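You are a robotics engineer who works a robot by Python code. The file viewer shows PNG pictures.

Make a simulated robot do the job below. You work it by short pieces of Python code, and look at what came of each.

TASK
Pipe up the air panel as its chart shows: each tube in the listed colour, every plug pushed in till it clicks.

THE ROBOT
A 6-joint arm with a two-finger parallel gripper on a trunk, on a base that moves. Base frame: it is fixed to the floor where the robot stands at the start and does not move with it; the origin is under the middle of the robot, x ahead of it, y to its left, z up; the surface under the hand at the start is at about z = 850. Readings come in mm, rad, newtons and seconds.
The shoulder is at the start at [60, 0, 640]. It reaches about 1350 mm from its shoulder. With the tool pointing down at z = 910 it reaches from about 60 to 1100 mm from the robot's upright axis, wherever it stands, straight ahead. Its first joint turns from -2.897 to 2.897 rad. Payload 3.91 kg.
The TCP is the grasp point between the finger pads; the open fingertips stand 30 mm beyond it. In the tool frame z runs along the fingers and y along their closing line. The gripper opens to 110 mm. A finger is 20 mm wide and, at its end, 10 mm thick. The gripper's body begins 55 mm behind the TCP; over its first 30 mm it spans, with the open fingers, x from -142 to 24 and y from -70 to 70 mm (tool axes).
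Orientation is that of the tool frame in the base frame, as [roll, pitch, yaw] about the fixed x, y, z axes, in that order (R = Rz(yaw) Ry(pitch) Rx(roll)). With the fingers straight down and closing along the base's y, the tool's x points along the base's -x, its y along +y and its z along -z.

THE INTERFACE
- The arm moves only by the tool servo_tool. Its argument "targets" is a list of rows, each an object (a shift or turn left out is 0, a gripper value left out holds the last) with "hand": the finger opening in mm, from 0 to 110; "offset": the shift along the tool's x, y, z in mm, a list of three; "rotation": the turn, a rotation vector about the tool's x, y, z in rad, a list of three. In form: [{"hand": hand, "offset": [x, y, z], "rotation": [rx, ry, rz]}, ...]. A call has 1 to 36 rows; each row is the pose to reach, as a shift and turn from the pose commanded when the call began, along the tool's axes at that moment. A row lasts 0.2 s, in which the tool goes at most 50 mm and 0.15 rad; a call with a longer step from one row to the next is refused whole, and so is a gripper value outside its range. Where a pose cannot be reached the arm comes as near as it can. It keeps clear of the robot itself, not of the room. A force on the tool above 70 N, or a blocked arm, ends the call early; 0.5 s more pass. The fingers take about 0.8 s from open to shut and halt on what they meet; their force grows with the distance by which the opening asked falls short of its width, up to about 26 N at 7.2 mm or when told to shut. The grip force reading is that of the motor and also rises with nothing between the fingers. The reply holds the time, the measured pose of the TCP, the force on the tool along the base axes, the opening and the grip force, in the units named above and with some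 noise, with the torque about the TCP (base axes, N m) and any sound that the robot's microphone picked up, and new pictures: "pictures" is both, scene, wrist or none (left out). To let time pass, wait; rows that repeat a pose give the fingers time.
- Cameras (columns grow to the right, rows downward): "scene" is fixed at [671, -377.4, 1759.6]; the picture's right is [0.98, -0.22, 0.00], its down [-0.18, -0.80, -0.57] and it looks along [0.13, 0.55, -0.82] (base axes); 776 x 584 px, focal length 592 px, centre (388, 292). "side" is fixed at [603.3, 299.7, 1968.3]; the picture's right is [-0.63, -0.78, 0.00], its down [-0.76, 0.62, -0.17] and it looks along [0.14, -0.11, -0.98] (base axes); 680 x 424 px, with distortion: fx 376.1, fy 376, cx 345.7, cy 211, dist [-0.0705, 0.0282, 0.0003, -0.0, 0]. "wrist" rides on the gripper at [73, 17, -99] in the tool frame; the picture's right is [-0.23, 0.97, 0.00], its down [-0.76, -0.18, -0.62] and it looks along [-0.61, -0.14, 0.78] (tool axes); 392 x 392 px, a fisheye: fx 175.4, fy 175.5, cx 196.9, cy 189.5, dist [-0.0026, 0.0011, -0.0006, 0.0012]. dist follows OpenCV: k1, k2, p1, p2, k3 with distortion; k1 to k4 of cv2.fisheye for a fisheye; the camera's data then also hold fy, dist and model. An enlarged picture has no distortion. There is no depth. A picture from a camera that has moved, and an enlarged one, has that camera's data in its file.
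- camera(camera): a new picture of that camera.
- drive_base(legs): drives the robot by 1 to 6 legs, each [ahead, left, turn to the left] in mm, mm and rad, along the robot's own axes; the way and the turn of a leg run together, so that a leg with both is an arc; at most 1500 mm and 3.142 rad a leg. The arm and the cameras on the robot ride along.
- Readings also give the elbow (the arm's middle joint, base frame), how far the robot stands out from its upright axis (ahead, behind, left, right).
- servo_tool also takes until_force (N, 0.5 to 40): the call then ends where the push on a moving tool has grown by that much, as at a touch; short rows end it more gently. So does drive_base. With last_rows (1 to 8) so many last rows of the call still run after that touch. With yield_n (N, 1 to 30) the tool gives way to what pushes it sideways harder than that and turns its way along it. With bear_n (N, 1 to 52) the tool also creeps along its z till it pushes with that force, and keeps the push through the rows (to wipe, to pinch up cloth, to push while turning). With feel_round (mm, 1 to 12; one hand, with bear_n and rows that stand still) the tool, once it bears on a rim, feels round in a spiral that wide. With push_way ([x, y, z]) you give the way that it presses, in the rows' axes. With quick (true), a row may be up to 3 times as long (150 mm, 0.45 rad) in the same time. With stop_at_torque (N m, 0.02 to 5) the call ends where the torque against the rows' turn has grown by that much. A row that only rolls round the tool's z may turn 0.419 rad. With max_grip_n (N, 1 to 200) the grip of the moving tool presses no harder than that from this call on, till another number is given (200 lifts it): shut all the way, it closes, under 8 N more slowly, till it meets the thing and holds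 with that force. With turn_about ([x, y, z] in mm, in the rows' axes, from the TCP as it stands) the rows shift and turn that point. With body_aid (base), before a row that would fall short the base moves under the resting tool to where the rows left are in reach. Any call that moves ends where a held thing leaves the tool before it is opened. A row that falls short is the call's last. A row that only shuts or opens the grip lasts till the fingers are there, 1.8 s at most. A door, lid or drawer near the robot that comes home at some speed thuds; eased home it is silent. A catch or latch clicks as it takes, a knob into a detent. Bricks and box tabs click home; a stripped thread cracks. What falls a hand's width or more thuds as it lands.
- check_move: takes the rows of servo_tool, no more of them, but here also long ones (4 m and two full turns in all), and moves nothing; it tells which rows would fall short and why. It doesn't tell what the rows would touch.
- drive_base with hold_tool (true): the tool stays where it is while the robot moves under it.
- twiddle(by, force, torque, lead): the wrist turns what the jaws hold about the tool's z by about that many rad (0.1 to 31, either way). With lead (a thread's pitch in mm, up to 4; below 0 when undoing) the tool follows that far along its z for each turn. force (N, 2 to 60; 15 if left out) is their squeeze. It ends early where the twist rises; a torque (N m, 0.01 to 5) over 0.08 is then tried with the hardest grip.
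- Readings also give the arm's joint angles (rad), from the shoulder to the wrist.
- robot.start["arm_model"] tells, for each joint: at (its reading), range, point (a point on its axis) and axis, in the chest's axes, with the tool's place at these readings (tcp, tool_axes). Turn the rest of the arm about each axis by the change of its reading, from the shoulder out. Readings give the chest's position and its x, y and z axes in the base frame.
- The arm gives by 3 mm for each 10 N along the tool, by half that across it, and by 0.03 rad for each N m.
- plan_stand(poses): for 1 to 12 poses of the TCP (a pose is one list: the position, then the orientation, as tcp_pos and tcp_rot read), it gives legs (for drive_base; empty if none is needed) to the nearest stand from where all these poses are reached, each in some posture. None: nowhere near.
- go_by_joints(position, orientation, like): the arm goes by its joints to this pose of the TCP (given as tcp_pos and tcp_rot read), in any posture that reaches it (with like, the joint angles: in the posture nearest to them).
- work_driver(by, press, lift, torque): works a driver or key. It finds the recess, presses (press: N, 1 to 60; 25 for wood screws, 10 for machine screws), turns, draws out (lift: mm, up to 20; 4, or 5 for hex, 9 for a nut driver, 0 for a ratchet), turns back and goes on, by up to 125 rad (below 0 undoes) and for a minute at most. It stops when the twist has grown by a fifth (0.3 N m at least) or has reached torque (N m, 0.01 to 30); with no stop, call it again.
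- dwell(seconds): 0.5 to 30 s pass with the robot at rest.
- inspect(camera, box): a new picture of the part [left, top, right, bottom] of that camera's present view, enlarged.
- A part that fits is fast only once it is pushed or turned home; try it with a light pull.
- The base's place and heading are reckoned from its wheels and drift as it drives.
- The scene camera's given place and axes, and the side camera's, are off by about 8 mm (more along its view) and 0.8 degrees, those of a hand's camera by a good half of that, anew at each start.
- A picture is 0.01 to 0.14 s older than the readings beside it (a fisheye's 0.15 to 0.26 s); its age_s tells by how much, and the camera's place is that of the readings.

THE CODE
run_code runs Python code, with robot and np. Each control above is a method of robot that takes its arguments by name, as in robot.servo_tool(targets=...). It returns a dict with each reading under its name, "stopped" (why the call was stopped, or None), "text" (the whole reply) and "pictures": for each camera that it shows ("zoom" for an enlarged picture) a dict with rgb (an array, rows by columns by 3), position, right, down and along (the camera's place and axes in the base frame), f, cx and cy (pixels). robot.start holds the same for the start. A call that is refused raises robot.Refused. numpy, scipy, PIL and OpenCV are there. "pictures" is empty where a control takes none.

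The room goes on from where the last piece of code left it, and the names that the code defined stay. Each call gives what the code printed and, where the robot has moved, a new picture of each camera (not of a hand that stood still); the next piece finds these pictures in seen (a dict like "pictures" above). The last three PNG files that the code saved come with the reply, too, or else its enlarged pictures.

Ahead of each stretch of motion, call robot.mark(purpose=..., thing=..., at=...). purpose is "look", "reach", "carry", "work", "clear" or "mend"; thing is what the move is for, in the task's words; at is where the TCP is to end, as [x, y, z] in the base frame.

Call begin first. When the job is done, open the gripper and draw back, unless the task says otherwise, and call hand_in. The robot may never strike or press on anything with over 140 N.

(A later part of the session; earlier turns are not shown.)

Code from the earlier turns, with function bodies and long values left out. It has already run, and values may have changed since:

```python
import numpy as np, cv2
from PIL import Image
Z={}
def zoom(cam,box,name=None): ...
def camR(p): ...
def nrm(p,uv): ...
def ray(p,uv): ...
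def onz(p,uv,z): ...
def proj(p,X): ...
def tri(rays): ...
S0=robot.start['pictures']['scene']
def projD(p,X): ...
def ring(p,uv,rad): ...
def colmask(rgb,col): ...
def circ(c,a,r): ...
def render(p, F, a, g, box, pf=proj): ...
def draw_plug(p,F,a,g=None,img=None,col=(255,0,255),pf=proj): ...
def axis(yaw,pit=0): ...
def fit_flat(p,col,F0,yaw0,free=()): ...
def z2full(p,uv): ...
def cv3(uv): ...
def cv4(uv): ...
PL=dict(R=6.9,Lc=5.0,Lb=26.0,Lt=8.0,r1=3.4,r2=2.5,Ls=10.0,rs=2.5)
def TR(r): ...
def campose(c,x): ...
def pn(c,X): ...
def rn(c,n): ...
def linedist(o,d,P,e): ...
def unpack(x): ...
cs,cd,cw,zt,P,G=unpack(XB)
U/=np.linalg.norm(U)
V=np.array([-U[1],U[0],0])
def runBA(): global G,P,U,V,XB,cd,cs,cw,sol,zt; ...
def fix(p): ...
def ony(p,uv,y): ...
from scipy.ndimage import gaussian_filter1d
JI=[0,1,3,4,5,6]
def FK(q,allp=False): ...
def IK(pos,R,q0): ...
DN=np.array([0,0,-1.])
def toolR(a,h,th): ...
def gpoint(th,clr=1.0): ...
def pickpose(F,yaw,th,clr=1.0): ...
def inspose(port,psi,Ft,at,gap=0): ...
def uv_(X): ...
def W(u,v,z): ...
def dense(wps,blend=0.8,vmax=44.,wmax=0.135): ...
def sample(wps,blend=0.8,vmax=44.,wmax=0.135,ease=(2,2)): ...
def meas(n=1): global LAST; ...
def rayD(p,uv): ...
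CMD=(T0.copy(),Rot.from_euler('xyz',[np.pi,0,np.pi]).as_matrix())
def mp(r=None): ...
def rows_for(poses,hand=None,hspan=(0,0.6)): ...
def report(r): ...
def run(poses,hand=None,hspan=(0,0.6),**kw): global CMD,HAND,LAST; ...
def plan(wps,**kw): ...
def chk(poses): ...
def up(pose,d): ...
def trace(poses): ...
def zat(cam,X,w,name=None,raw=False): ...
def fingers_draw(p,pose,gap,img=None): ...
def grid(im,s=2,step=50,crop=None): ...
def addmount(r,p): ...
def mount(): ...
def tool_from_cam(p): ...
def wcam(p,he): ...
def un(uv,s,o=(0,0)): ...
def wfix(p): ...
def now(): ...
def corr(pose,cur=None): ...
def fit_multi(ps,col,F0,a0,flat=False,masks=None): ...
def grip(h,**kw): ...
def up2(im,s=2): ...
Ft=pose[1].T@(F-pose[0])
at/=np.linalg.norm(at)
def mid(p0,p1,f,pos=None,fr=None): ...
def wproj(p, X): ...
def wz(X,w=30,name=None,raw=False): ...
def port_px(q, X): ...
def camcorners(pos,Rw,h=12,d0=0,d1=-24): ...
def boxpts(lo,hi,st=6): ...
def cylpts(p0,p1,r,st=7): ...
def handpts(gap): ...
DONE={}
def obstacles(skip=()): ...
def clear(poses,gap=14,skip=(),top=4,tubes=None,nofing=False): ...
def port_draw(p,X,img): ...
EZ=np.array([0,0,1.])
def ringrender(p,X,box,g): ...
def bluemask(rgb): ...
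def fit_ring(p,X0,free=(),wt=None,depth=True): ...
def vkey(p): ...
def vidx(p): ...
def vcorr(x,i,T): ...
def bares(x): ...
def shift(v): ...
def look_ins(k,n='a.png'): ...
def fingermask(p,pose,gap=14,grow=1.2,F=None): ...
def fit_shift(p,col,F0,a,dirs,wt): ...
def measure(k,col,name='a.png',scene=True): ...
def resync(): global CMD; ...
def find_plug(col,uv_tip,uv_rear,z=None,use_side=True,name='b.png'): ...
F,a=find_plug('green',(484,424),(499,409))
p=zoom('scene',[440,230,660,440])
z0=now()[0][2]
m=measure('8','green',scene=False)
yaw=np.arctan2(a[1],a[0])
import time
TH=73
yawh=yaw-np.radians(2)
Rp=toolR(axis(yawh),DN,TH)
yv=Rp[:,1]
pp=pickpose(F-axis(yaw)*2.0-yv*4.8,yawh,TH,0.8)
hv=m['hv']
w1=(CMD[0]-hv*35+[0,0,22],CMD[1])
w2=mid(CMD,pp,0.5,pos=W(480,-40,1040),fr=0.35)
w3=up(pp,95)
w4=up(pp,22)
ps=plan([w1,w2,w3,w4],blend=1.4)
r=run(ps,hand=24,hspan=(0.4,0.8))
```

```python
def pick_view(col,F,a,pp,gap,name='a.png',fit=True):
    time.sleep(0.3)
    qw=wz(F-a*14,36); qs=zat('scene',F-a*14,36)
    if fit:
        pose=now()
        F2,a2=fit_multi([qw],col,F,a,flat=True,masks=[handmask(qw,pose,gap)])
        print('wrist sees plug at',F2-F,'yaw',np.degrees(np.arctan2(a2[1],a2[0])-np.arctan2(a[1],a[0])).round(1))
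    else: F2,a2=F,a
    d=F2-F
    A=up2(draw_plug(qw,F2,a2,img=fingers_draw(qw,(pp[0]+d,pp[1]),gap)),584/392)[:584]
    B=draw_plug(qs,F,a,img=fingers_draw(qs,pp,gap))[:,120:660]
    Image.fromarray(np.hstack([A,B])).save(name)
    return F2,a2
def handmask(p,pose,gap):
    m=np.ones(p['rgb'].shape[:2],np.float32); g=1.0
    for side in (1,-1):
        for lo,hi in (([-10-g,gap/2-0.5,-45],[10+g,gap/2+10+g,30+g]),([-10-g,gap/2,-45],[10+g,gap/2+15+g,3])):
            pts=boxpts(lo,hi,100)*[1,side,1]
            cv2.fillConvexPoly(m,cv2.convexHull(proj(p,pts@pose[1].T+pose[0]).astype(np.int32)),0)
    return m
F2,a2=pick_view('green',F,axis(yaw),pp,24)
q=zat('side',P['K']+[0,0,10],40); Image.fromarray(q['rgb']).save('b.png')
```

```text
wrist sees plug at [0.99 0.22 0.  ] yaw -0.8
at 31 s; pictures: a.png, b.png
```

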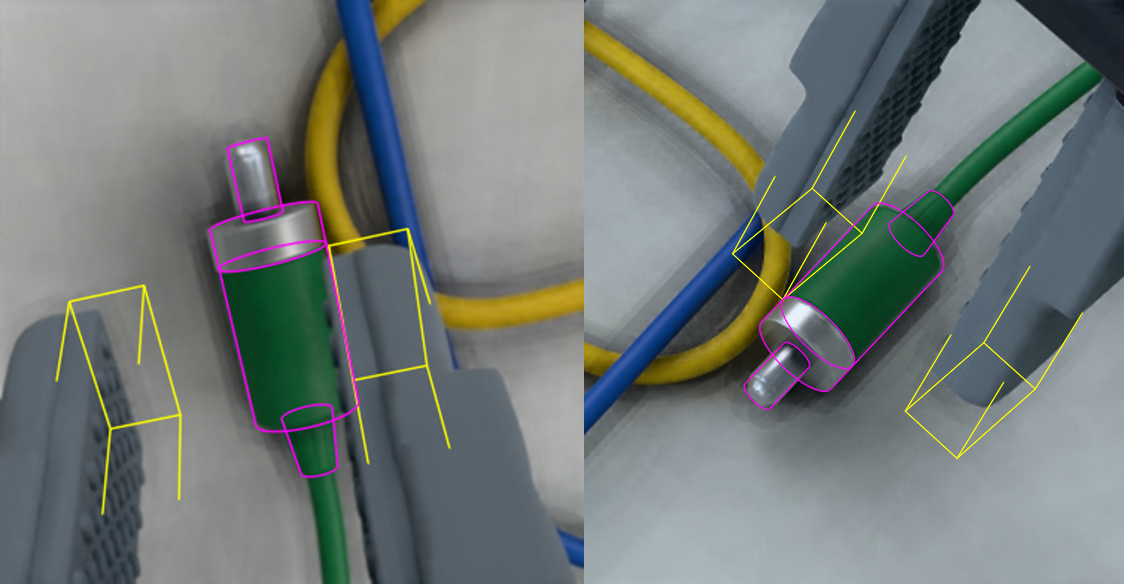

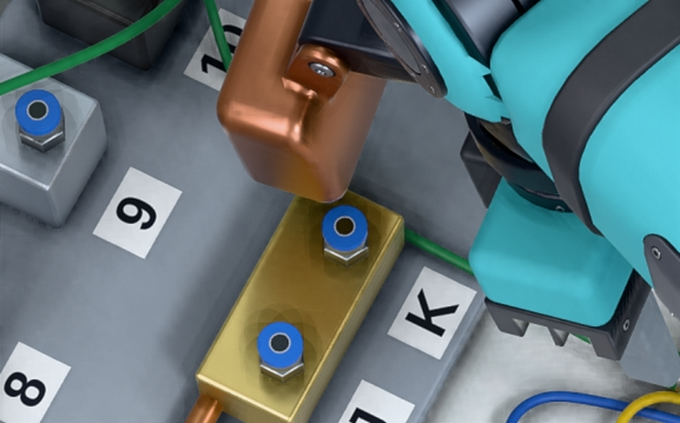

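```python
F=F2; pp=pickpose(F-axis(yaw)*2.5-yv*4.9,yawh,TH,0.8)
tg=corr(pp)
ps=[(tg[0]+[0,0,z],tg[1]) for z in (17,11,7,4,1.5,0)]
r=run(ps,until_force=5); print(r['wrist_torque'])
cur=now(); print(cur[0]-pp[0])
_=pick_view('green',F,axis(yaw),pp,24)
```

```text
t 33.2 pos [927.3 -40.7 885. ] err [-1.39  1.17  2.88] rot err(mrad) [ 4.3 -5.3 -2.9] F [-0.9, -0.8, 1.5] gap 23.8 0.1 q [ 0.02  0.58  1.11 -0.14  1.7  -0.51] stop stopped in row 6: the force on the tool changed by as much as was asked; the commanded pose now lies on the row's line, as far along as the tool got
    ["joints allow a turn about the tool's z of: [3.491, -2.443]", "stopped in row 6: the force on the tool changed by as much as was asked; the commanded pose now lies on the row's line, as far along as the tool got"]
[0.01, 0.01, 0.02]
[0.32 3.71 3.94]
wrist sees plug at [0.26 0.93 0.  ] yaw -0.1
at 34 s; pictures: scene, wrist, side, a.png
```

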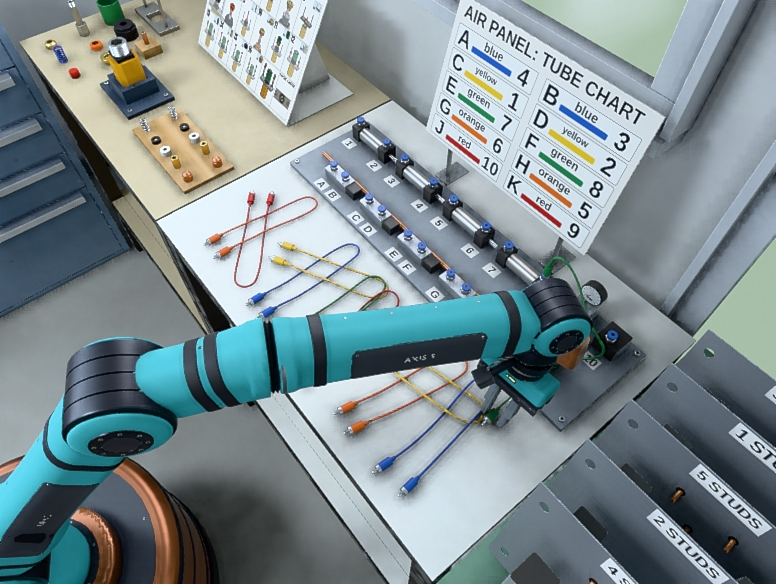

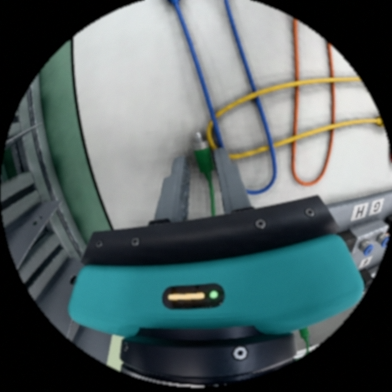

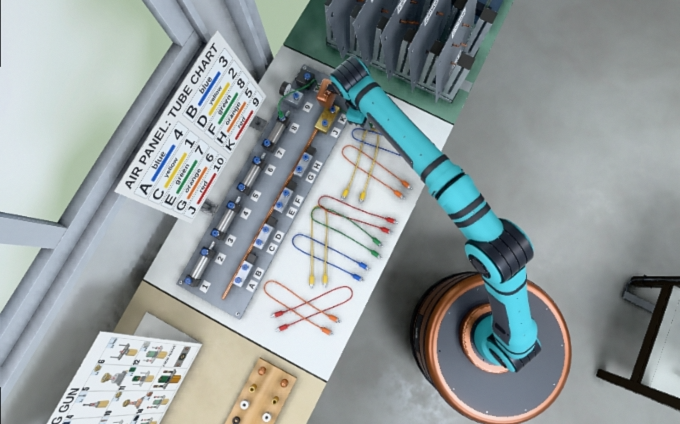

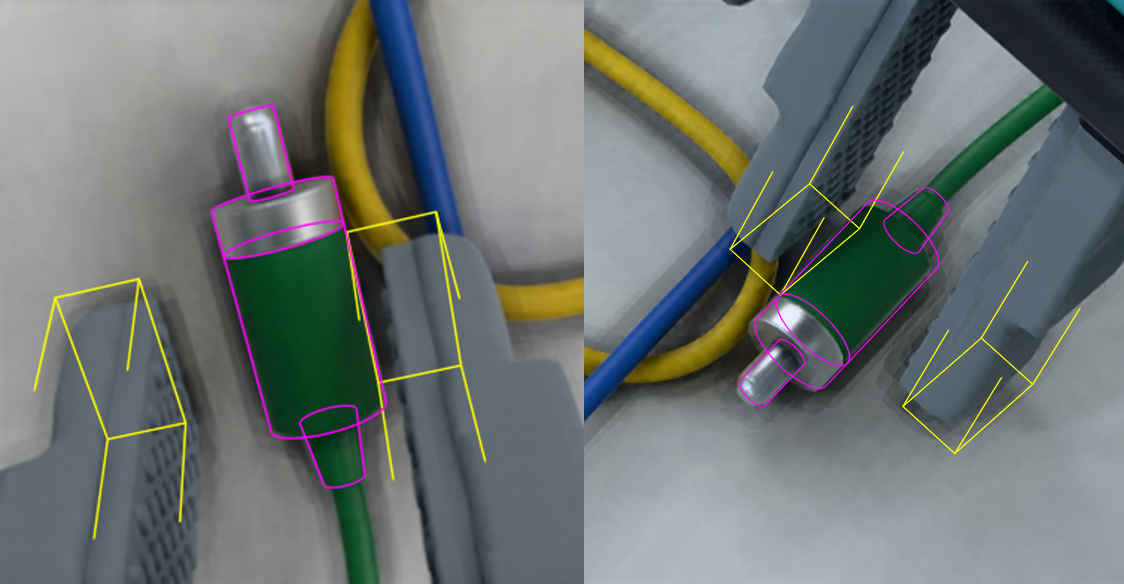

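```python
cur=now(); CMD=(cur[0]+np.array([1.0,0,-1.3]),CMD[1])
d=pp[0]+[0.26,0.93,0]+yv*0.2-cur[0]; print(d)
robot.mark(purpose='mend',thing='green tube, second plug',at=[float(v) for v in pp[0]])
r=run([shift([d[0],d[1],0]),shift([d[0],d[1],d[2]*0.5]),shift(d)]); print(r['wrist_torque'])
cur=now(); print(cur[0]-pp[0])
F3,a3=pick_view('green',F,axis(yaw),pp,24)
```

```text
[-0.14 -2.64 -4.03]
t 37.0 pos [926.3 -43.  886.6] err [-3.25  0.08  5.29] rot err(mrad) [ 7.4 -7.   1.6] F [1.3, 3.6, 8.1] gap 23.9 1.0 q [ 0.02  0.58  1.11 -0.14  1.69 -0.52] stop None
    ["joints allow a turn about the tool's z of: [3.491, -2.443]"]
[0.38, -0.44, 0.12]
[-0.05  0.88  3.6 ]
wrist sees plug at [-0.64  0.17  0.  ] yaw 0.1
at 37 s; pictures: scene, wrist, side, a.png
```

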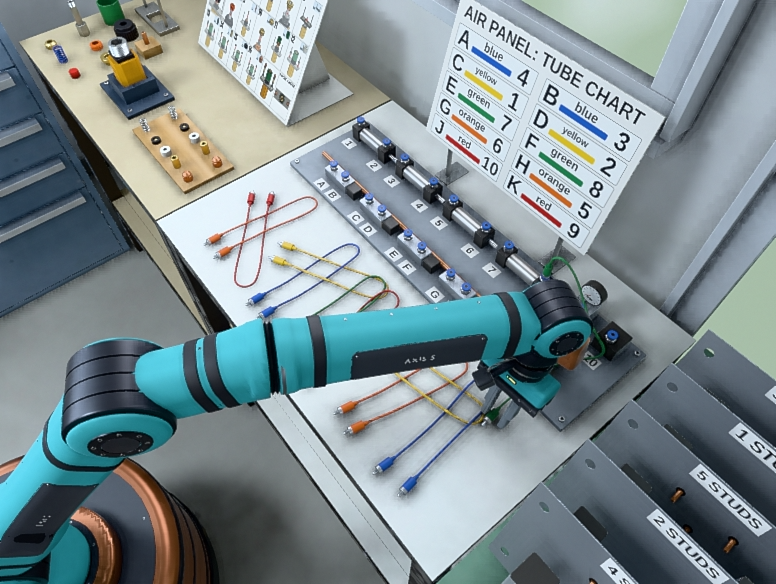

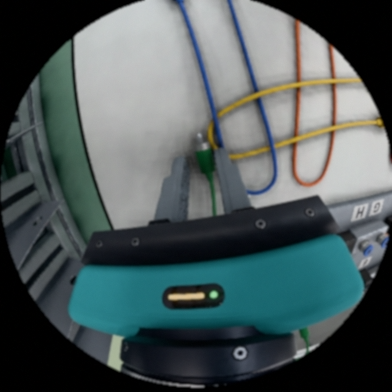

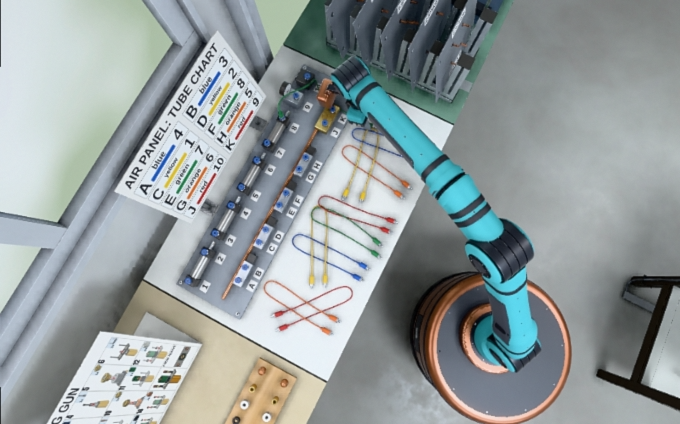

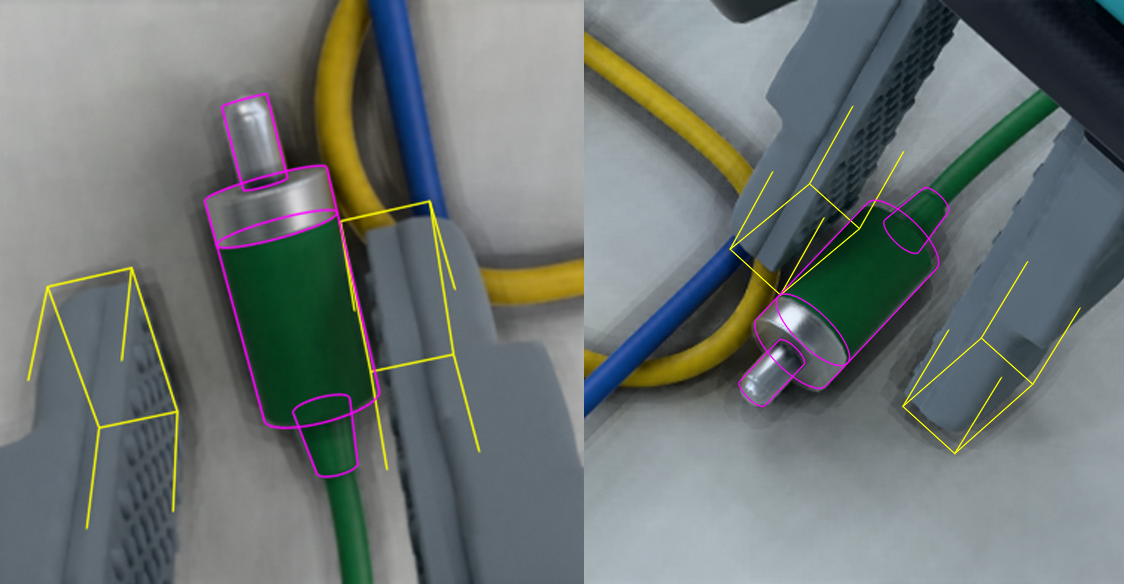

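```python
cur=now(); print(clear([cur],gap=24,nofing=True)); print('K in tool frame',cur[1].T@(P['K']-cur[0]))
q=zat('side',P['K']+[0,0,10],30); im=np.ascontiguousarray(q['rgb'].copy())
c=proj(q,boxpts([-141,-37,-128],[-97,37,-53],200)@cur[1].T+cur[0])
for u in c: cv2.circle(im,(int(u[0]),int(u[1])),3,(0,255,0),-1)
Image.fromarray(im).save('b.png')
r=run([shift([0,0,2.5]),shift([0,0,5])]); print(r['wrist_torque'])
```

```text
[('orange', 'portK', 5.6, 0), ('orange', 'blkK', 15.2, 0), ('orange', 'blkJ', 16.4, 0), ('orange', 'portJ', 21.1, 0)]
K in tool frame [-99.66  17.17 -44.8 ]
t 41.2 pos [927.6 -44.1 886.4] err [-1.95 -1.02  0.09] rot err(mrad) [ 2.4 -1.7  0.1] F [0.6, 1.4, 0.7] gap 24.1 0.0 q [ 0.02  0.58  1.11 -0.14  1.7  -0.52] stop None
    ["joints allow a turn about the tool's z of: [3.491, -2.443]"]
[0.06, -0.06, -0.02]
at 41 s; pictures: scene, wrist, side, b.png
```

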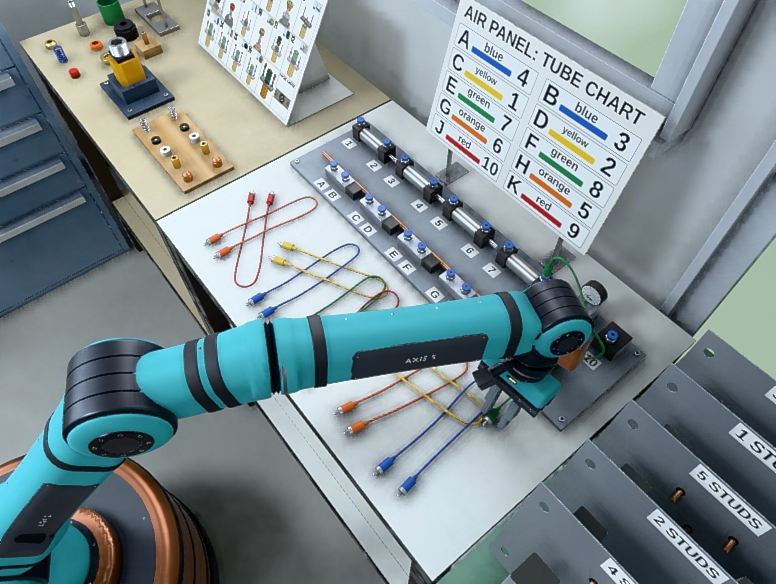

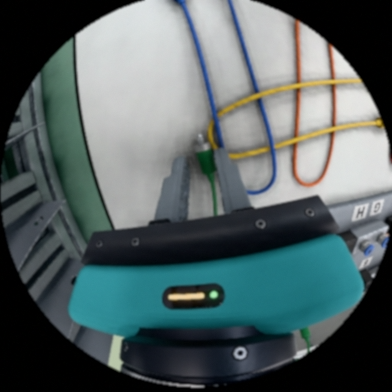

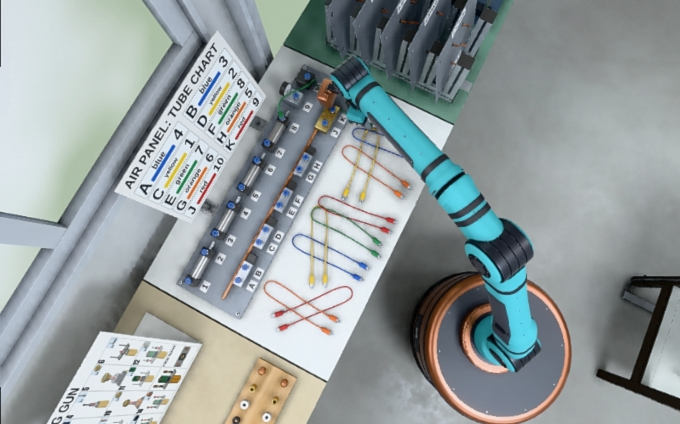

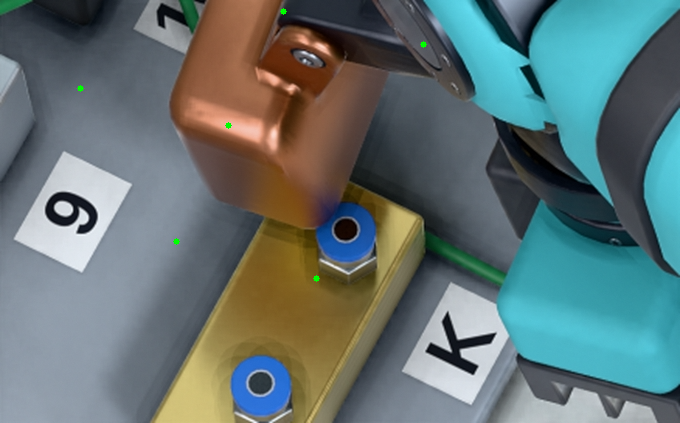

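```python
_hp=handpts
def handpts(gap):
    H=_hp(gap); b=boxpts([-141,-36,-128],[-97,28,-45]); b[:,2]=np.minimum(b[:,2],-45-np.maximum(0,-108-b[:,0])*0.2)
    H['orange']=np.vstack([b,boxpts([-97,-14,-152],[-35,12,-125])]); return H
cur=now(); dz=pp[0][2]-cur[0][2]; print(dz)
yv=cur[1][:,1].copy(); yv[2]=0
ps=[shift(-yv*4+[0,0,0.6]),shift(-yv*11+[0,0,0.6]),shift(-yv*17+[0,0,0.3]),shift(-yv*20+[0,0,dz*0.4]),shift(-yv*21+[0,0,dz*0.8]),shift(-yv*21+[0,0,dz])]
print(clear([(pp[0]-yv*21,pp[1])],gap=20,nofing=True))
r=run(ps,hand=20,hspan=(0,0.3)); print(r['wrist_torque'])
cur=now(); print(cur[0]-pp[0])
F3,a3=pick_view('green',F-yv*23,axis(yaw),cur,20)
```

```text
-3.695977086018388
[('orange', 'portK', 2.0, 0), ('orange', 'blkK', 5.5, 0), ('orange', 'panel', 28.5, 0), ('orange', 'blkJ', 38.2, 0)]
t 45.5 pos [937.5 -63.6 882.9] err [-2.11 -2.08  0.29] rot err(mrad) [ 1.  -1.3 -1.6] F [-0.1, 0.8, -0.5] gap 19.7 0.0 q [ 0.04  0.61  1.08 -0.15  1.71 -0.54] stop None
    ["joints allow a turn about the tool's z of: [3.491, -2.443]"]
[-0.02, 0.02, 0.0]
[  8.73 -19.25   1.59]
wrist sees plug at [ 6.96 -0.3   0.  ] yaw 8.3
at 46 s; pictures: scene, wrist, side, a.png
```

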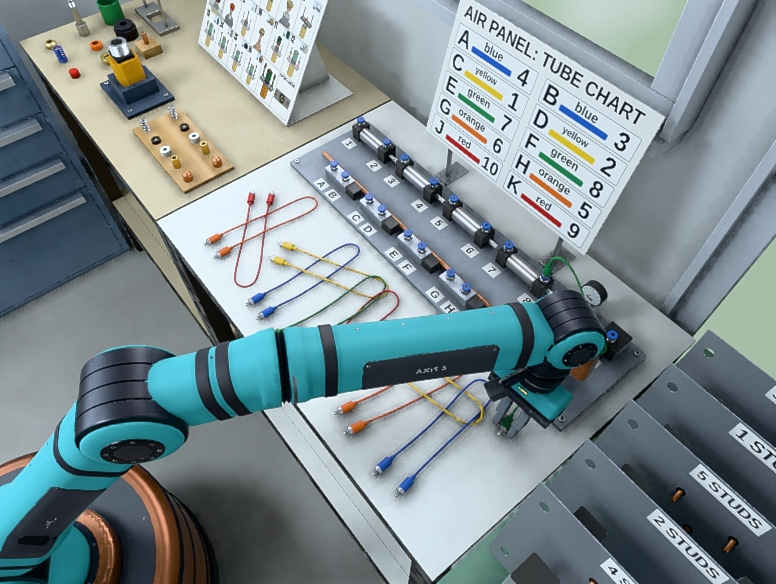

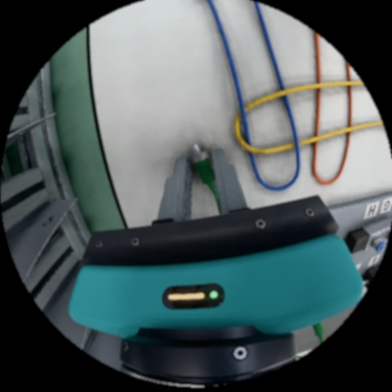

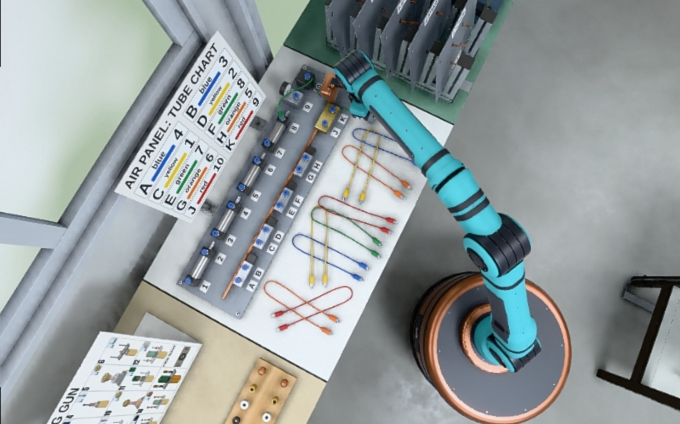

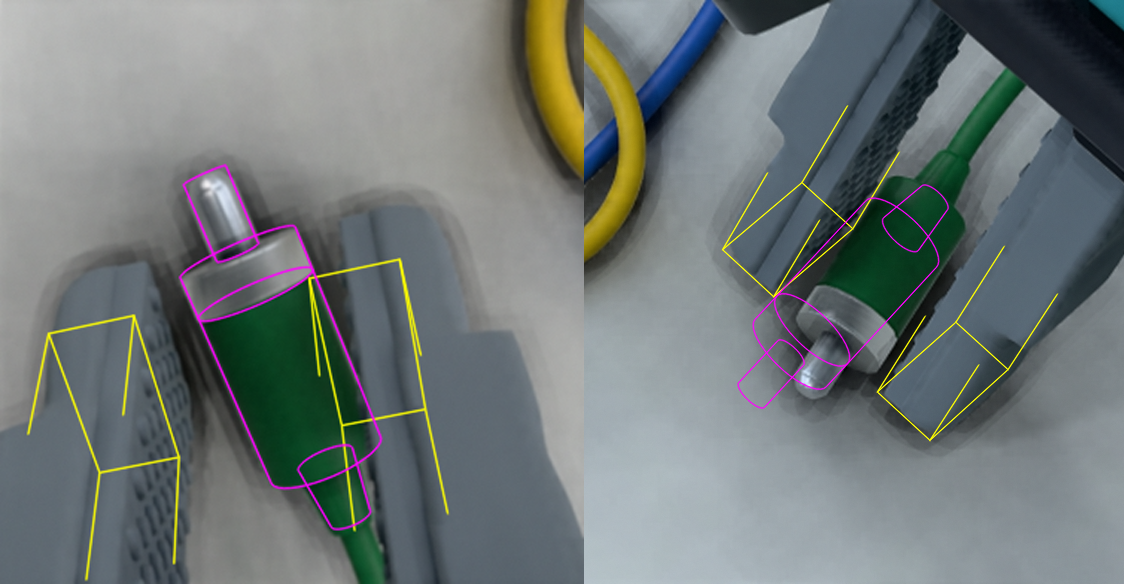

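```python
cur=now(); ah=axis(yawh)
Fc=F3-a3*13+ah*13
pp=pickpose(Fc-ah*1.0,yawh,TH,0.8); d=pp[0]-cur[0]; print(d, clear([pp],gap=20,nofing=True))
d=d-yv*(d@yv)*0.5
robot.mark(purpose='reach',thing='green tube, second plug',at=[float(v) for v in pp[0]])
r=run([shift(d*0.6),shift(d)])
r=grip(0); print(r['wrist_torque'])
def hold_view(col,name='a.png',scene=True):
    global Ft,at
    time.sleep(0.3); pose=now()
    th=np.radians(TH); at=np.array([np.sin(th),0,np.cos(th)]); ah=pose[1]@at; ah[2]=0; ah/=np.linalg.norm(ah)
    F0=pose[0]+pose[1]@gpoint(TH)[0]; F0[2]=zt+7
    qw=wfix(zoom('wrist',[162,108,234,180],'iw'))
    s=collar_s(qw,F0,ah,col); F1=F0+ah*s
    Ft=pose[1].T@(F1-pose[0]); Ft[1]=0; at=pose[1].T@ah; at[1]=0; at/=np.linalg.norm(at)
    print('s',s,'Ft',Ft,'nominal',gpoint(TH)[0],'theta',np.degrees(np.arctan2(at[0],at[2])))
    A=up2(draw_plug(qw,F1,ah),584/392)[:584]
    B=draw_plug(q:=zat('scene',F1-ah*14,36),F1,ah)[:,120:660]
    Image.fromarray(np.hstack([A,B])).save(name)
def collar_s(q,F0,a,col,rng=9):
    # axial shift of the collar/barrel border seen from the wrist camera
    e=q['position']-F0; e-=a*(e@a); e/=np.linalg.norm(e); y=np.cross(a,e)
    hsv=cv2.cvtColor(np.ascontiguousarray(q['rgb']),cv2.COLOR_RGB2HSV).astype(np.float32); sat=hsv[...,1]/255
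    ss=np.arange(-rng,rng,0.1); prof=0
    for ang in np.linspace(-0.6,0.6,9):
        uv=proj(q,F0+np.outer(ss-5,a)+7*(e*np.cos(ang)+y*np.sin(ang))).astype(np.float32)
        prof=prof+cv2.remap(sat,uv[:,0][None],uv[:,1][None],cv2.INTER_LINEAR)[0]/9
    g=gaussian_filter1d(prof,4,order=1,mode='nearest'); return float(ss[np.argmin(g)])
hold_view('green')
```

```text
[ 4.21  4.1  -1.29] [('orange', 'portK', 0.6, 0), ('orange', 'blkK', 5.9, 0), ('orange', 'panel', 28.5, 0), ('orange', 'blkJ', 36.7, 0)]
t 46.6 pos [941.7 -60.7 882.6] err [-2.49 -2.59  1.28] rot err(mrad) [ 1.  -1.3 -1.6] F [-1.5, -0.1, 1.5] gap 19.7 0.1 q [ 0.03  0.61  1.06 -0.15  1.71 -0.53] stop None
    ["joints allow a turn about the tool's z of: [3.491, -2.443]"]
t 47.1 pos [941.9 -60.5 882.6] err [-2.29 -2.39  1.28] rot err(mrad) [-0.4  1.3 -0.6] F [0.1, -0.5, 0.7] gap 13.2 26.4 q [ 0.03  0.62  1.06 -0.15  1.71 -0.53] stop None
    ['mean force: [-0.42, -0.41, 1.14]', "joints allow a turn about the tool's z of: [3.491, -2.443]"]
[-0.03, 0.0, 0.0]
s 1.0999999999999641 Ft [14.24  0.   31.18] nominal [13.2   0.   30.82] theta 73.02227580053089
at 47 s; pictures: scene, wrist, side, a.png
```

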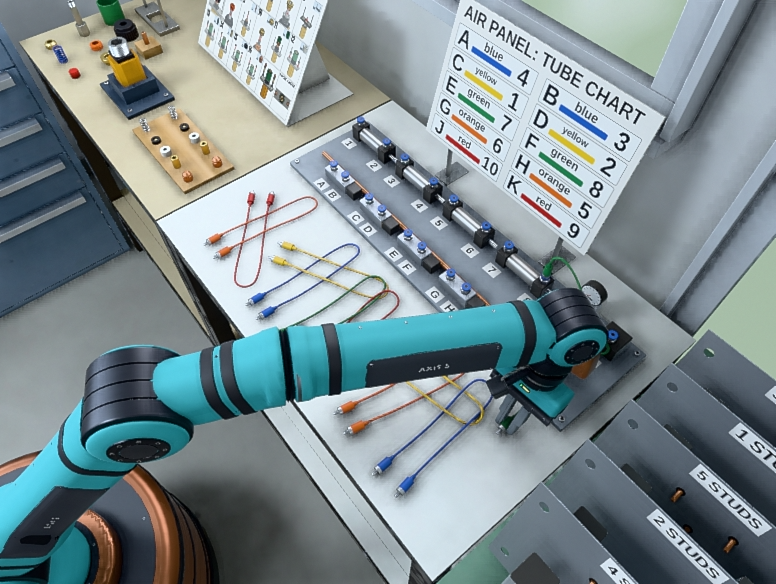

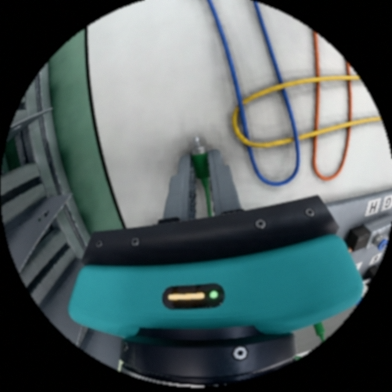

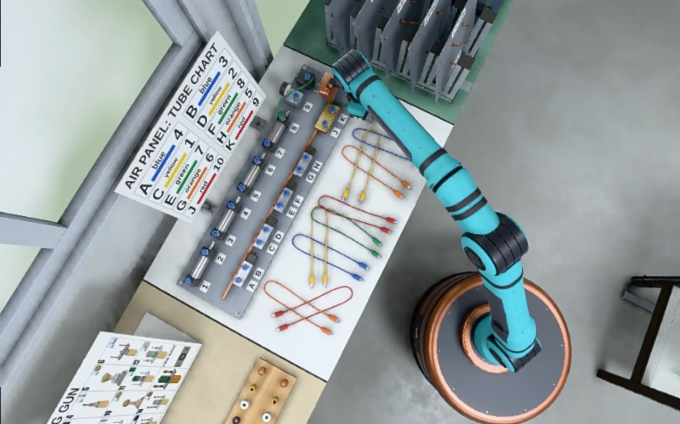

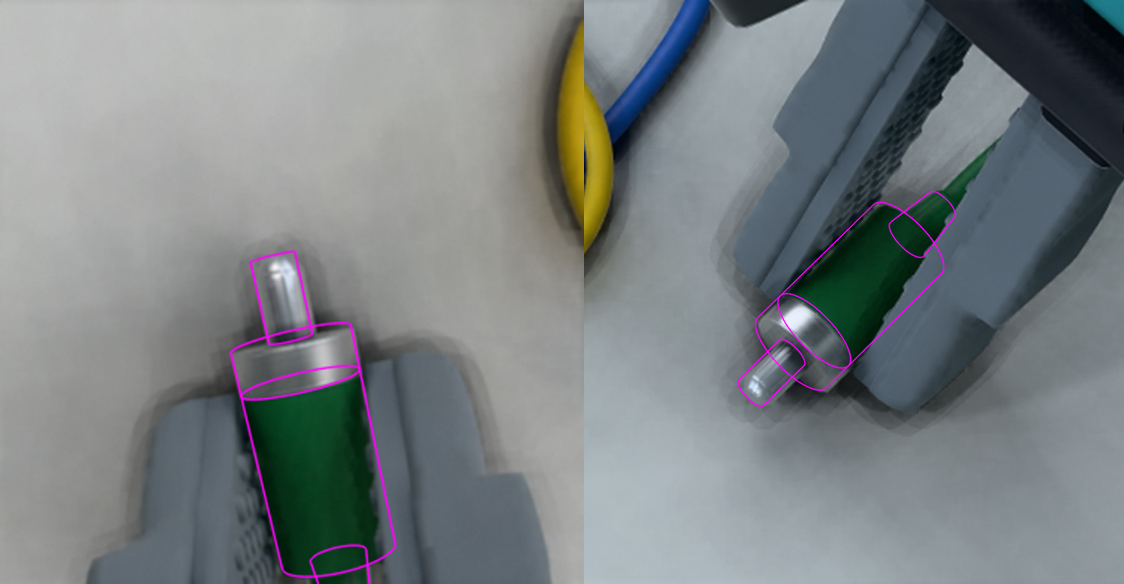

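```python
def ortho(cam='side',z=None,ur=(-150,730),vr=(-370,270),s=1.25,marks=()):
    z=zt+3 if z is None else z
    nu=int((ur[1]-ur[0])*s);nv=int((vr[1]-vr[0])*s)
    uu,vv=np.meshgrid(ur[0]+np.arange(nu)/s,vr[1]-np.arange(nv)/s)
    X=np.array([P['A'][0],P['A'][1],z])+uu[...,None]*U+vv[...,None]*V
    out=np.zeros((nv,nu,3),np.uint8)
    boxes=[[140,20,470,230],[140,190,470,400]] if cam=='side' else [[140,80,500,350],[340,130,720,420],[220,300,620,584]]
    for b in boxes:
        p=fix(zoom(cam,b)); uv=proj(p,X).astype(np.float32); H,W_=p['rgb'].shape[:2]
        m=(uv[...,0]>1)&(uv[...,0]<W_-2)&(uv[...,1]>1)&(uv[...,1]<H-2)
        out[m]=cv2.remap(np.ascontiguousarray(p['rgb']),uv[...,0],uv[...,1],cv2.INTER_CUBIC)[m]
    f=lambda u,v:(int((u-ur[0])*s),int((vr[1]-v)*s))
    for u in range(-100,800,100):
        cv2.putText(out,str(u),(f(u,0)[0]-10,nv-4),0,0.45,(255,0,255),1); 
        for v in range(-300,300,100): cv2.drawMarker(out,f(u,v),(255,0,255),0,7,1)
    for v in range(-300,300,100): cv2.putText(out,str(v),(2,f(0,v)[1]+4),0,0.45,(255,0,255),1)
    for pts,lab in marks:
        Q=np.array([f(*uv_(x)[:2]) for x in pts],np.int32); h=cv2.convexHull(Q); cv2.polylines(out,[h],True,(0,200,255),1); cv2.putText(out,lab,tuple(int(t) for t in Q.mean(0)-[10,-4]),0,0.4,(0,0,0),1)
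    return out
def part(pose,n,gap=14): return handpts(gap)[n]@pose[1].T+pose[0]
marks=[(part(inspose(P['F'],psi,Ft,at),'cam'),str(psi)) for psi in (-30,-15,0,15,45,60)]
Image.fromarray(ortho('side',marks=marks)).save('a.png')
for psi in (-30,-20,-10,0,45,60): 
    ip=inspose(P['F'],psi,Ft,at); print(psi,clear([ip],skip=('F',),nofing=True,top=3),part(ip,'cam')[:,2].min().round(1),IK(*ip,[-0.4,0.3,0,1.6,-1.2*np.sign(20-psi),0.6,1.5*np.sign(20-psi)])[0][JI])
```

```text
-30 [('cam', 'table', 9.8, 0), ('cam', 'panel', 15.5, 0), ('body', 'portD', 16.7, 0)] 860.0 [-0.56  0.35  1.68 -1.49  1.01  1.93]
-20 [('cam', 'table', 9.8, 0), ('body', 'portD', 21.3, 0), ('stalk', 'table', 26.5, 0)] 860.0 [-0.53  0.3   1.75 -1.6   0.83  1.95]
-10 [('cam', 'table', 9.8, 0), ('stalk', 'table', 26.5, 0), ('body', 'portD', 35.9, 0)] 860.0 [-0.49  0.25  1.81 -1.74  0.64  2.  ]
0 [('cam', 'table', 9.8, 0), ('stalk', 'table', 26.5, 0), ('body', 'blkD', 49.5, 0)] 860.0 [-0.44  0.22  1.85 -1.95  0.45  2.13]
45 [('cam', 'table', 9.8, 0), ('stalk', 'table', 26.5, 0), ('body', 'portG', 52.7, 0)] 860.0 [-0.19  0.24  1.82  1.8   0.58 -2.03]
60 [('cam', 'table', 9.8, 0), ('stalk', 'table', 26.5, 0), ('body', 'portG', 31.5, 0)] 860.0 [-0.13  0.31  1.74  1.58  0.86 -1.94]
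at 47 s; pictures: a.png
```

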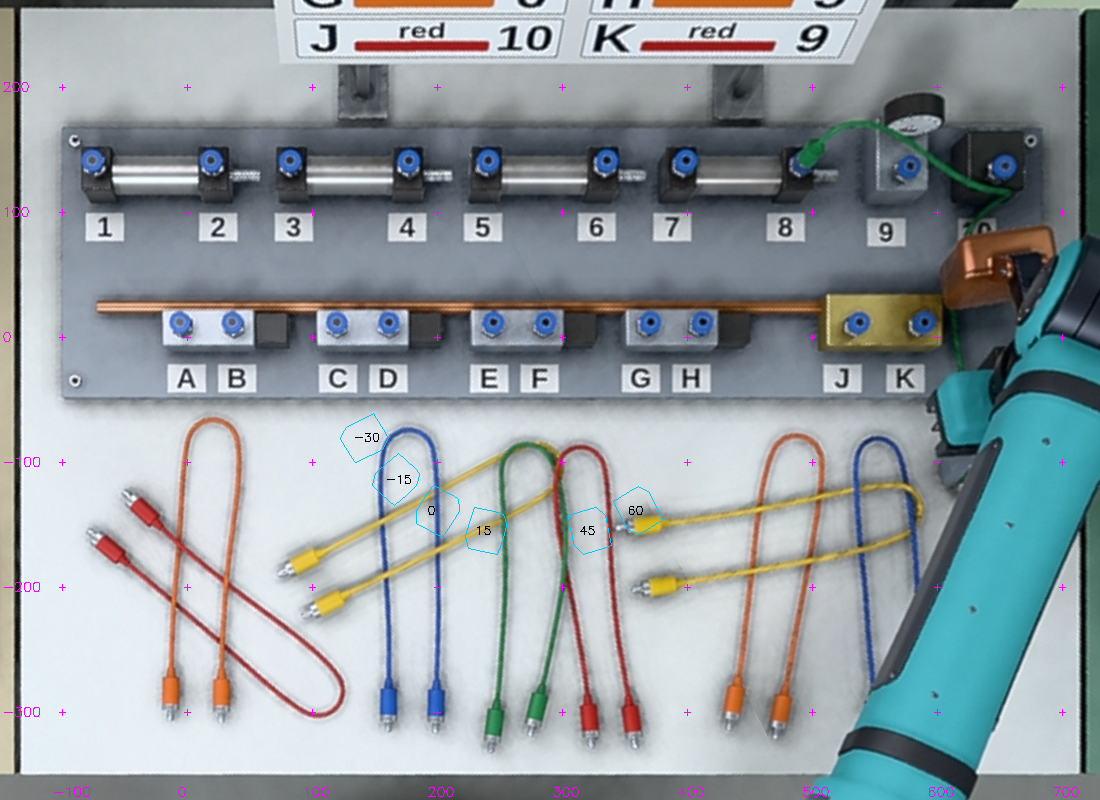

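```python
PSI=-29
hov=inspose(P['F'],PSI,Ft,at,gap=9+6)
w1=(CMD[0]+[0,0,70]-V*15,CMD[1])
w2=mid(CMD,hov,0.3,pos=W(530,-175,1085))
w3=mid(CMD,hov,0.65,pos=W(340,-140,1085))
w4=mid(CMD,hov,0.95,pos=hov[0]+[0,0,85]-V*15-U*10)
ps=plan([w1,w2,w3,w4,up(hov,30),hov],blend=1.5,vmax=40,ease=(2,3)); trace(ps); print(clear(ps[2:],skip=('F',)))
robot.mark(purpose='carry',thing='green tube, plug for port F',at=[float(v) for v in hov[0]])
r=run(ps); time.sleep(0.3)
m=measure('F','green')
```

```text
n 20 qmin [-0.56  0.09  1.01 -1.49  0.91 -0.54] qmax [ 0.03  0.63  1.67 -0.12  1.77  1.9 ] max step [0.07 0.08 0.07 0.18 0.11 0.24]
[('cam', 'table', 24.8, 17), ('fing', 'portE', 25.6, 17), ('cam', 'panel', 28.7, 17), ('body', 'portD', 30.8, 17)]
t 52.3 pos [870.2 298.6 939. ] err [-2.39 -2.59 -0.21] rot err(mrad) [0.5 3.7 0.2] F [-0.3, -0.3, -0.5] gap 13.1 26.2 q [-0.55  0.32  1.68 -1.48  0.99  1.9 ] stop None
    ["joints allow a turn about the tool's z of: [1.047, -4.887]"]
model  y,h,z [-3.03 -2.04 15.71]  wrist y,z [-2.37 16.  ]
scene y,h [-3.35 -3.49]
at 52 s; pictures: scene, wrist, side, a.png
```

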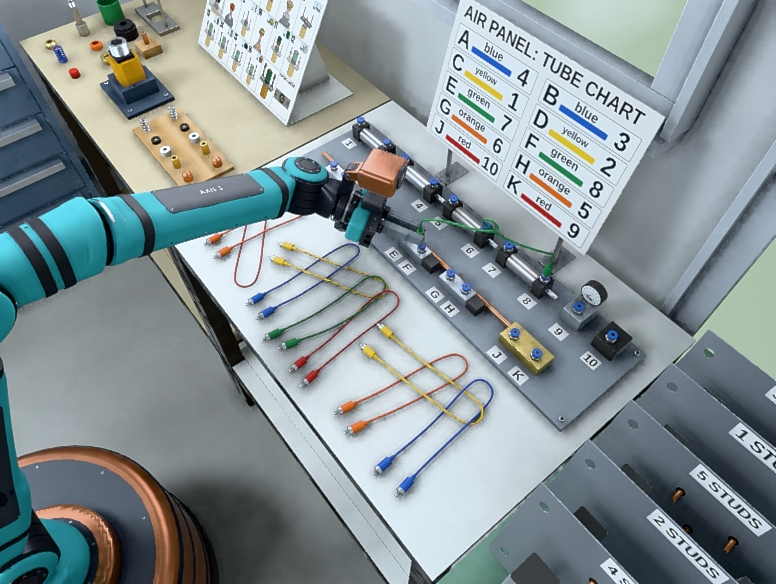

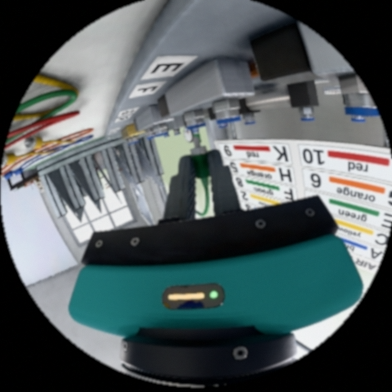

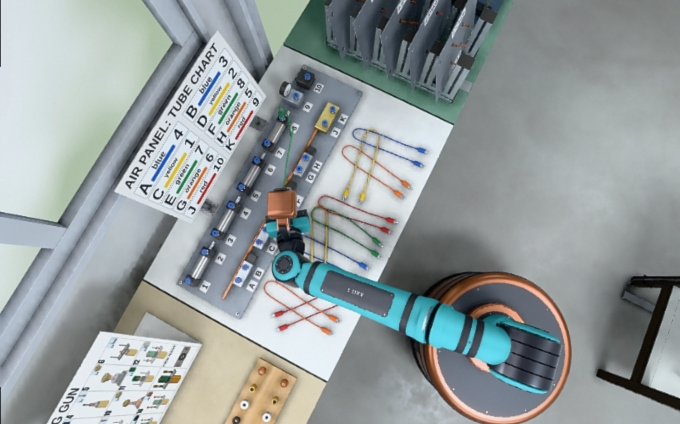

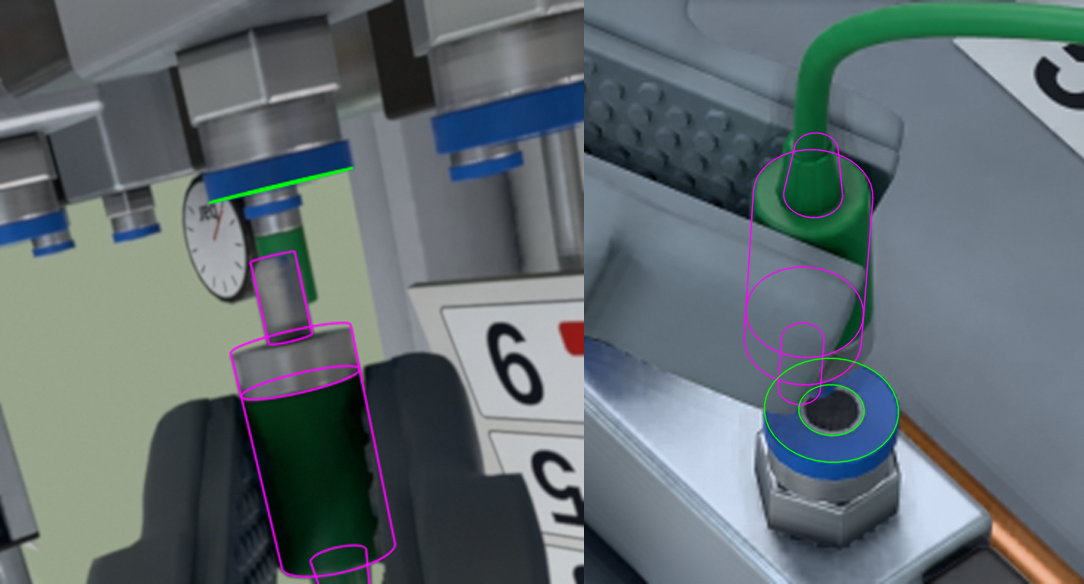

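```python
PL2=dict(PL)
def render2(p,F,a,box):
    # like render, with the barrel's rear edge rounded as it really is
    x0,y0,x1,y1=box; SS=3
    im=np.zeros(((y1-y0)*SS,(x1-x0)*SS),np.uint8)
    parts=[([(-38,2),(-33.5,2)],255),([(-33.5,2.6),(-25.5,3.3)],255),([(-25.8,5.9),(-25.4,6.6),(-24.6,6.9),(-5,6.9)],255),([(-5,6.9),(0,6.9)],0)]
    if (p['position']-F)@a<-5: parts=parts[::-1]
    for prof,val in parts:
        Pts=np.vstack([circ(F+a*s,a,r_) for s,r_ in prof]); uv=(proj(p,Pts)-[x0,y0]+0.5)*SS-0.5
        cv2.fillConvexPoly(im,cv2.convexHull((uv*16).astype(np.int32)),int(val),cv2.LINE_AA,4)
    return cv2.resize(im,(x1-x0,y1-y0),interpolation=cv2.INTER_AREA)/255.
def colmask(rgb,col,vmin=0.06):
    hsv=cv2.cvtColor(np.ascontiguousarray(rgb),cv2.COLOR_RGB2HSV).astype(float)
    h=hsv[...,0]*2; s=hsv[...,1]/255; v=hsv[...,2]/255
    hc={'red':357,'orange':21,'yellow':50,'green':142,'blue':220}[col]
    hw={'red':15,'orange':14,'yellow':16,'green':30,'blue':18}[col]
    dh=np.abs((h-hc+180)%360-180); s0=0.42 if col=='blue' else 0.28
    return np.clip((s-s0)/0.3,0,1)*(dh<hw)*(v>vmin)
def fit_held(p,col,F0,a,yv,hv,pose,tilt=True):
    m=colmask(p['rgb'],col); c=proj(p,F0-a*19); sc=p['f']/((F0-p['position'])@p['along']); w=int(22*sc);H,W_=m.shape
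    box=[max(0,int(c[0])-w),max(0,int(c[1])-w),min(W_,int(c[0])+w),min(H,int(c[1])+w)]
    mm=m[box[1]:box[3],box[0]:box[2]]
    def mk(x):
        C=F0-a*16+yv*x[0]+hv*x[1]; b=a+hv*x[2]/16; b/=np.linalg.norm(b); return C+b*16,b
    x=np.zeros(3)
    for sg in (1.5,0.6,0.3,0.2):
        wt=fingermask(p,(pose[0]+yv*x[0]+hv*x[1],pose[1]),grow=0.9)
        if col=='blue': cv2.fillConvexPoly(wt,cv2.convexHull(proj(p,np.vstack([circ(PORT,EZ,9),circ(PORT-EZ*4,EZ,9)])).astype(np.int32)),0)
        wt=wt[box[1]:box[3],box[0]:box[2]]
        F,b=mk(x); sil=render2(p,F,b,box); near=cv2.dilate((sil>0.5).astype(np.uint8),np.ones((int(sc*(1.2+2*sg))*2+1,)*2,np.uint8))
        tip=proj(p,F-b*39)-box[:2]; w2=(wt*near).astype(np.float32); cv2.circle(w2,(int(tip[0]),int(tip[1])),int(4.2*sc),0,-1)
        res=lambda x: np.r_[cv2.GaussianBlur((render2(p,*mk(x),box)-mm)*w2,(0,0),sg*sc)[::2,::2].ravel()/sc,x[2]*(0.05 if tilt and sg<1 else 30)]
        for it in range(6):
            r=res(x);I=np.eye(3);J=np.stack([(res(x+0.15*d)-res(x-0.15*d))/0.3 for d in I],1)
            dx=np.linalg.solve(J.T@J+1e-3*I,-J.T@r);x+=np.clip(dx,-2,2)
            if np.abs(dx).max()<0.01:break
    return mk(x)
def measure(k,col,name='a.png',scene=True,tilt=True):
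    global PORT
    PORT=P[k]
    pose=now(); Fh=pose[0]+pose[1]@Ft; ah=pose[1]@at; yv=pose[1][:,1]; hv=np.cross(ah,yv)
    qw=wfix(zoom('wrist',[162,108,234,180],'iw'))
    s=collar_s(qw,Fh,ah,col,rng=3.5); Fh=Fh+ah*s
    wt=np.ones((392,392),np.float32)
    cv2.fillConvexPoly(wt,cv2.convexHull(proj(qw,np.vstack([circ(Fh-ah*30,ah,25),circ(Fh-ah*2,ah,9)])).astype(np.int32)),0)
    Xr,_=fit_ring(qw,P[k],depth=False,wt=wt); dw=Fh-Xr
    print('slip %.1f model y,h,z'%s,np.array([(Fh-P[k])@yv,(Fh-P[k])@hv,(Fh-P[k])[2]]),' wrist y,z',np.array([dw@yv,dw[2]]))
    A=up2(port_draw(qw,Xr,draw_plug(qw,Fh,ah)),584/392)[:584]
    qs=zat('scene',P[k]+[0,0,dw[2]*0.5+14],25,'is'); F1=Fh+np.array([0,0,P[k][2]+dw[2]-Fh[2]]); ds=None; B=qs['rgb']; b=ah
    if scene:
        F2,b=fit_held(qs,col,F1,ah,yv,hv,(pose[0]+F1-Fh,pose[1]),tilt); ds=np.array([(F2-P[k])@yv,(F2-P[k])@hv])
        print('scene y,h of collar',ds,' h of grip point %.2f'%((F2-b*16-P[k])@hv),'lean in grip %.1f deg'%np.degrees(b@hv),'axis',(b*1000).round(0))
        B=port_draw(qs,P[k],draw_plug(qs,F2,b))
    Image.fromarray(np.hstack([A,B[:,140:640]])).save(name)
    return dict(y=dw@yv,z=dw[2],ds=ds,yv=yv,hv=hv,hm=(Fh-P[k])@hv,b=b,ah=ah,Fh=Fh,pose=pose,s=s)
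m=measure('F','green')
p=zoom('scene',[400,180,570,300]); Image.fromarray(p['rgb']).save('b.png')
Image.fromarray(up2(Z['is']['rgb'][100:500,230:560],2)).save('c.png')
```

```text
slip -0.1 model y,h,z [-3.03 -2.04 15.81]  wrist y,z [-2.37 16.1 ]
scene y,h of collar [-2.44 -2.28]  h of grip point -3.40 lean in grip 4.0 deg axis [  57.  -32. -998.]
at 52 s; pictures: a.png, b.png, c.png
```

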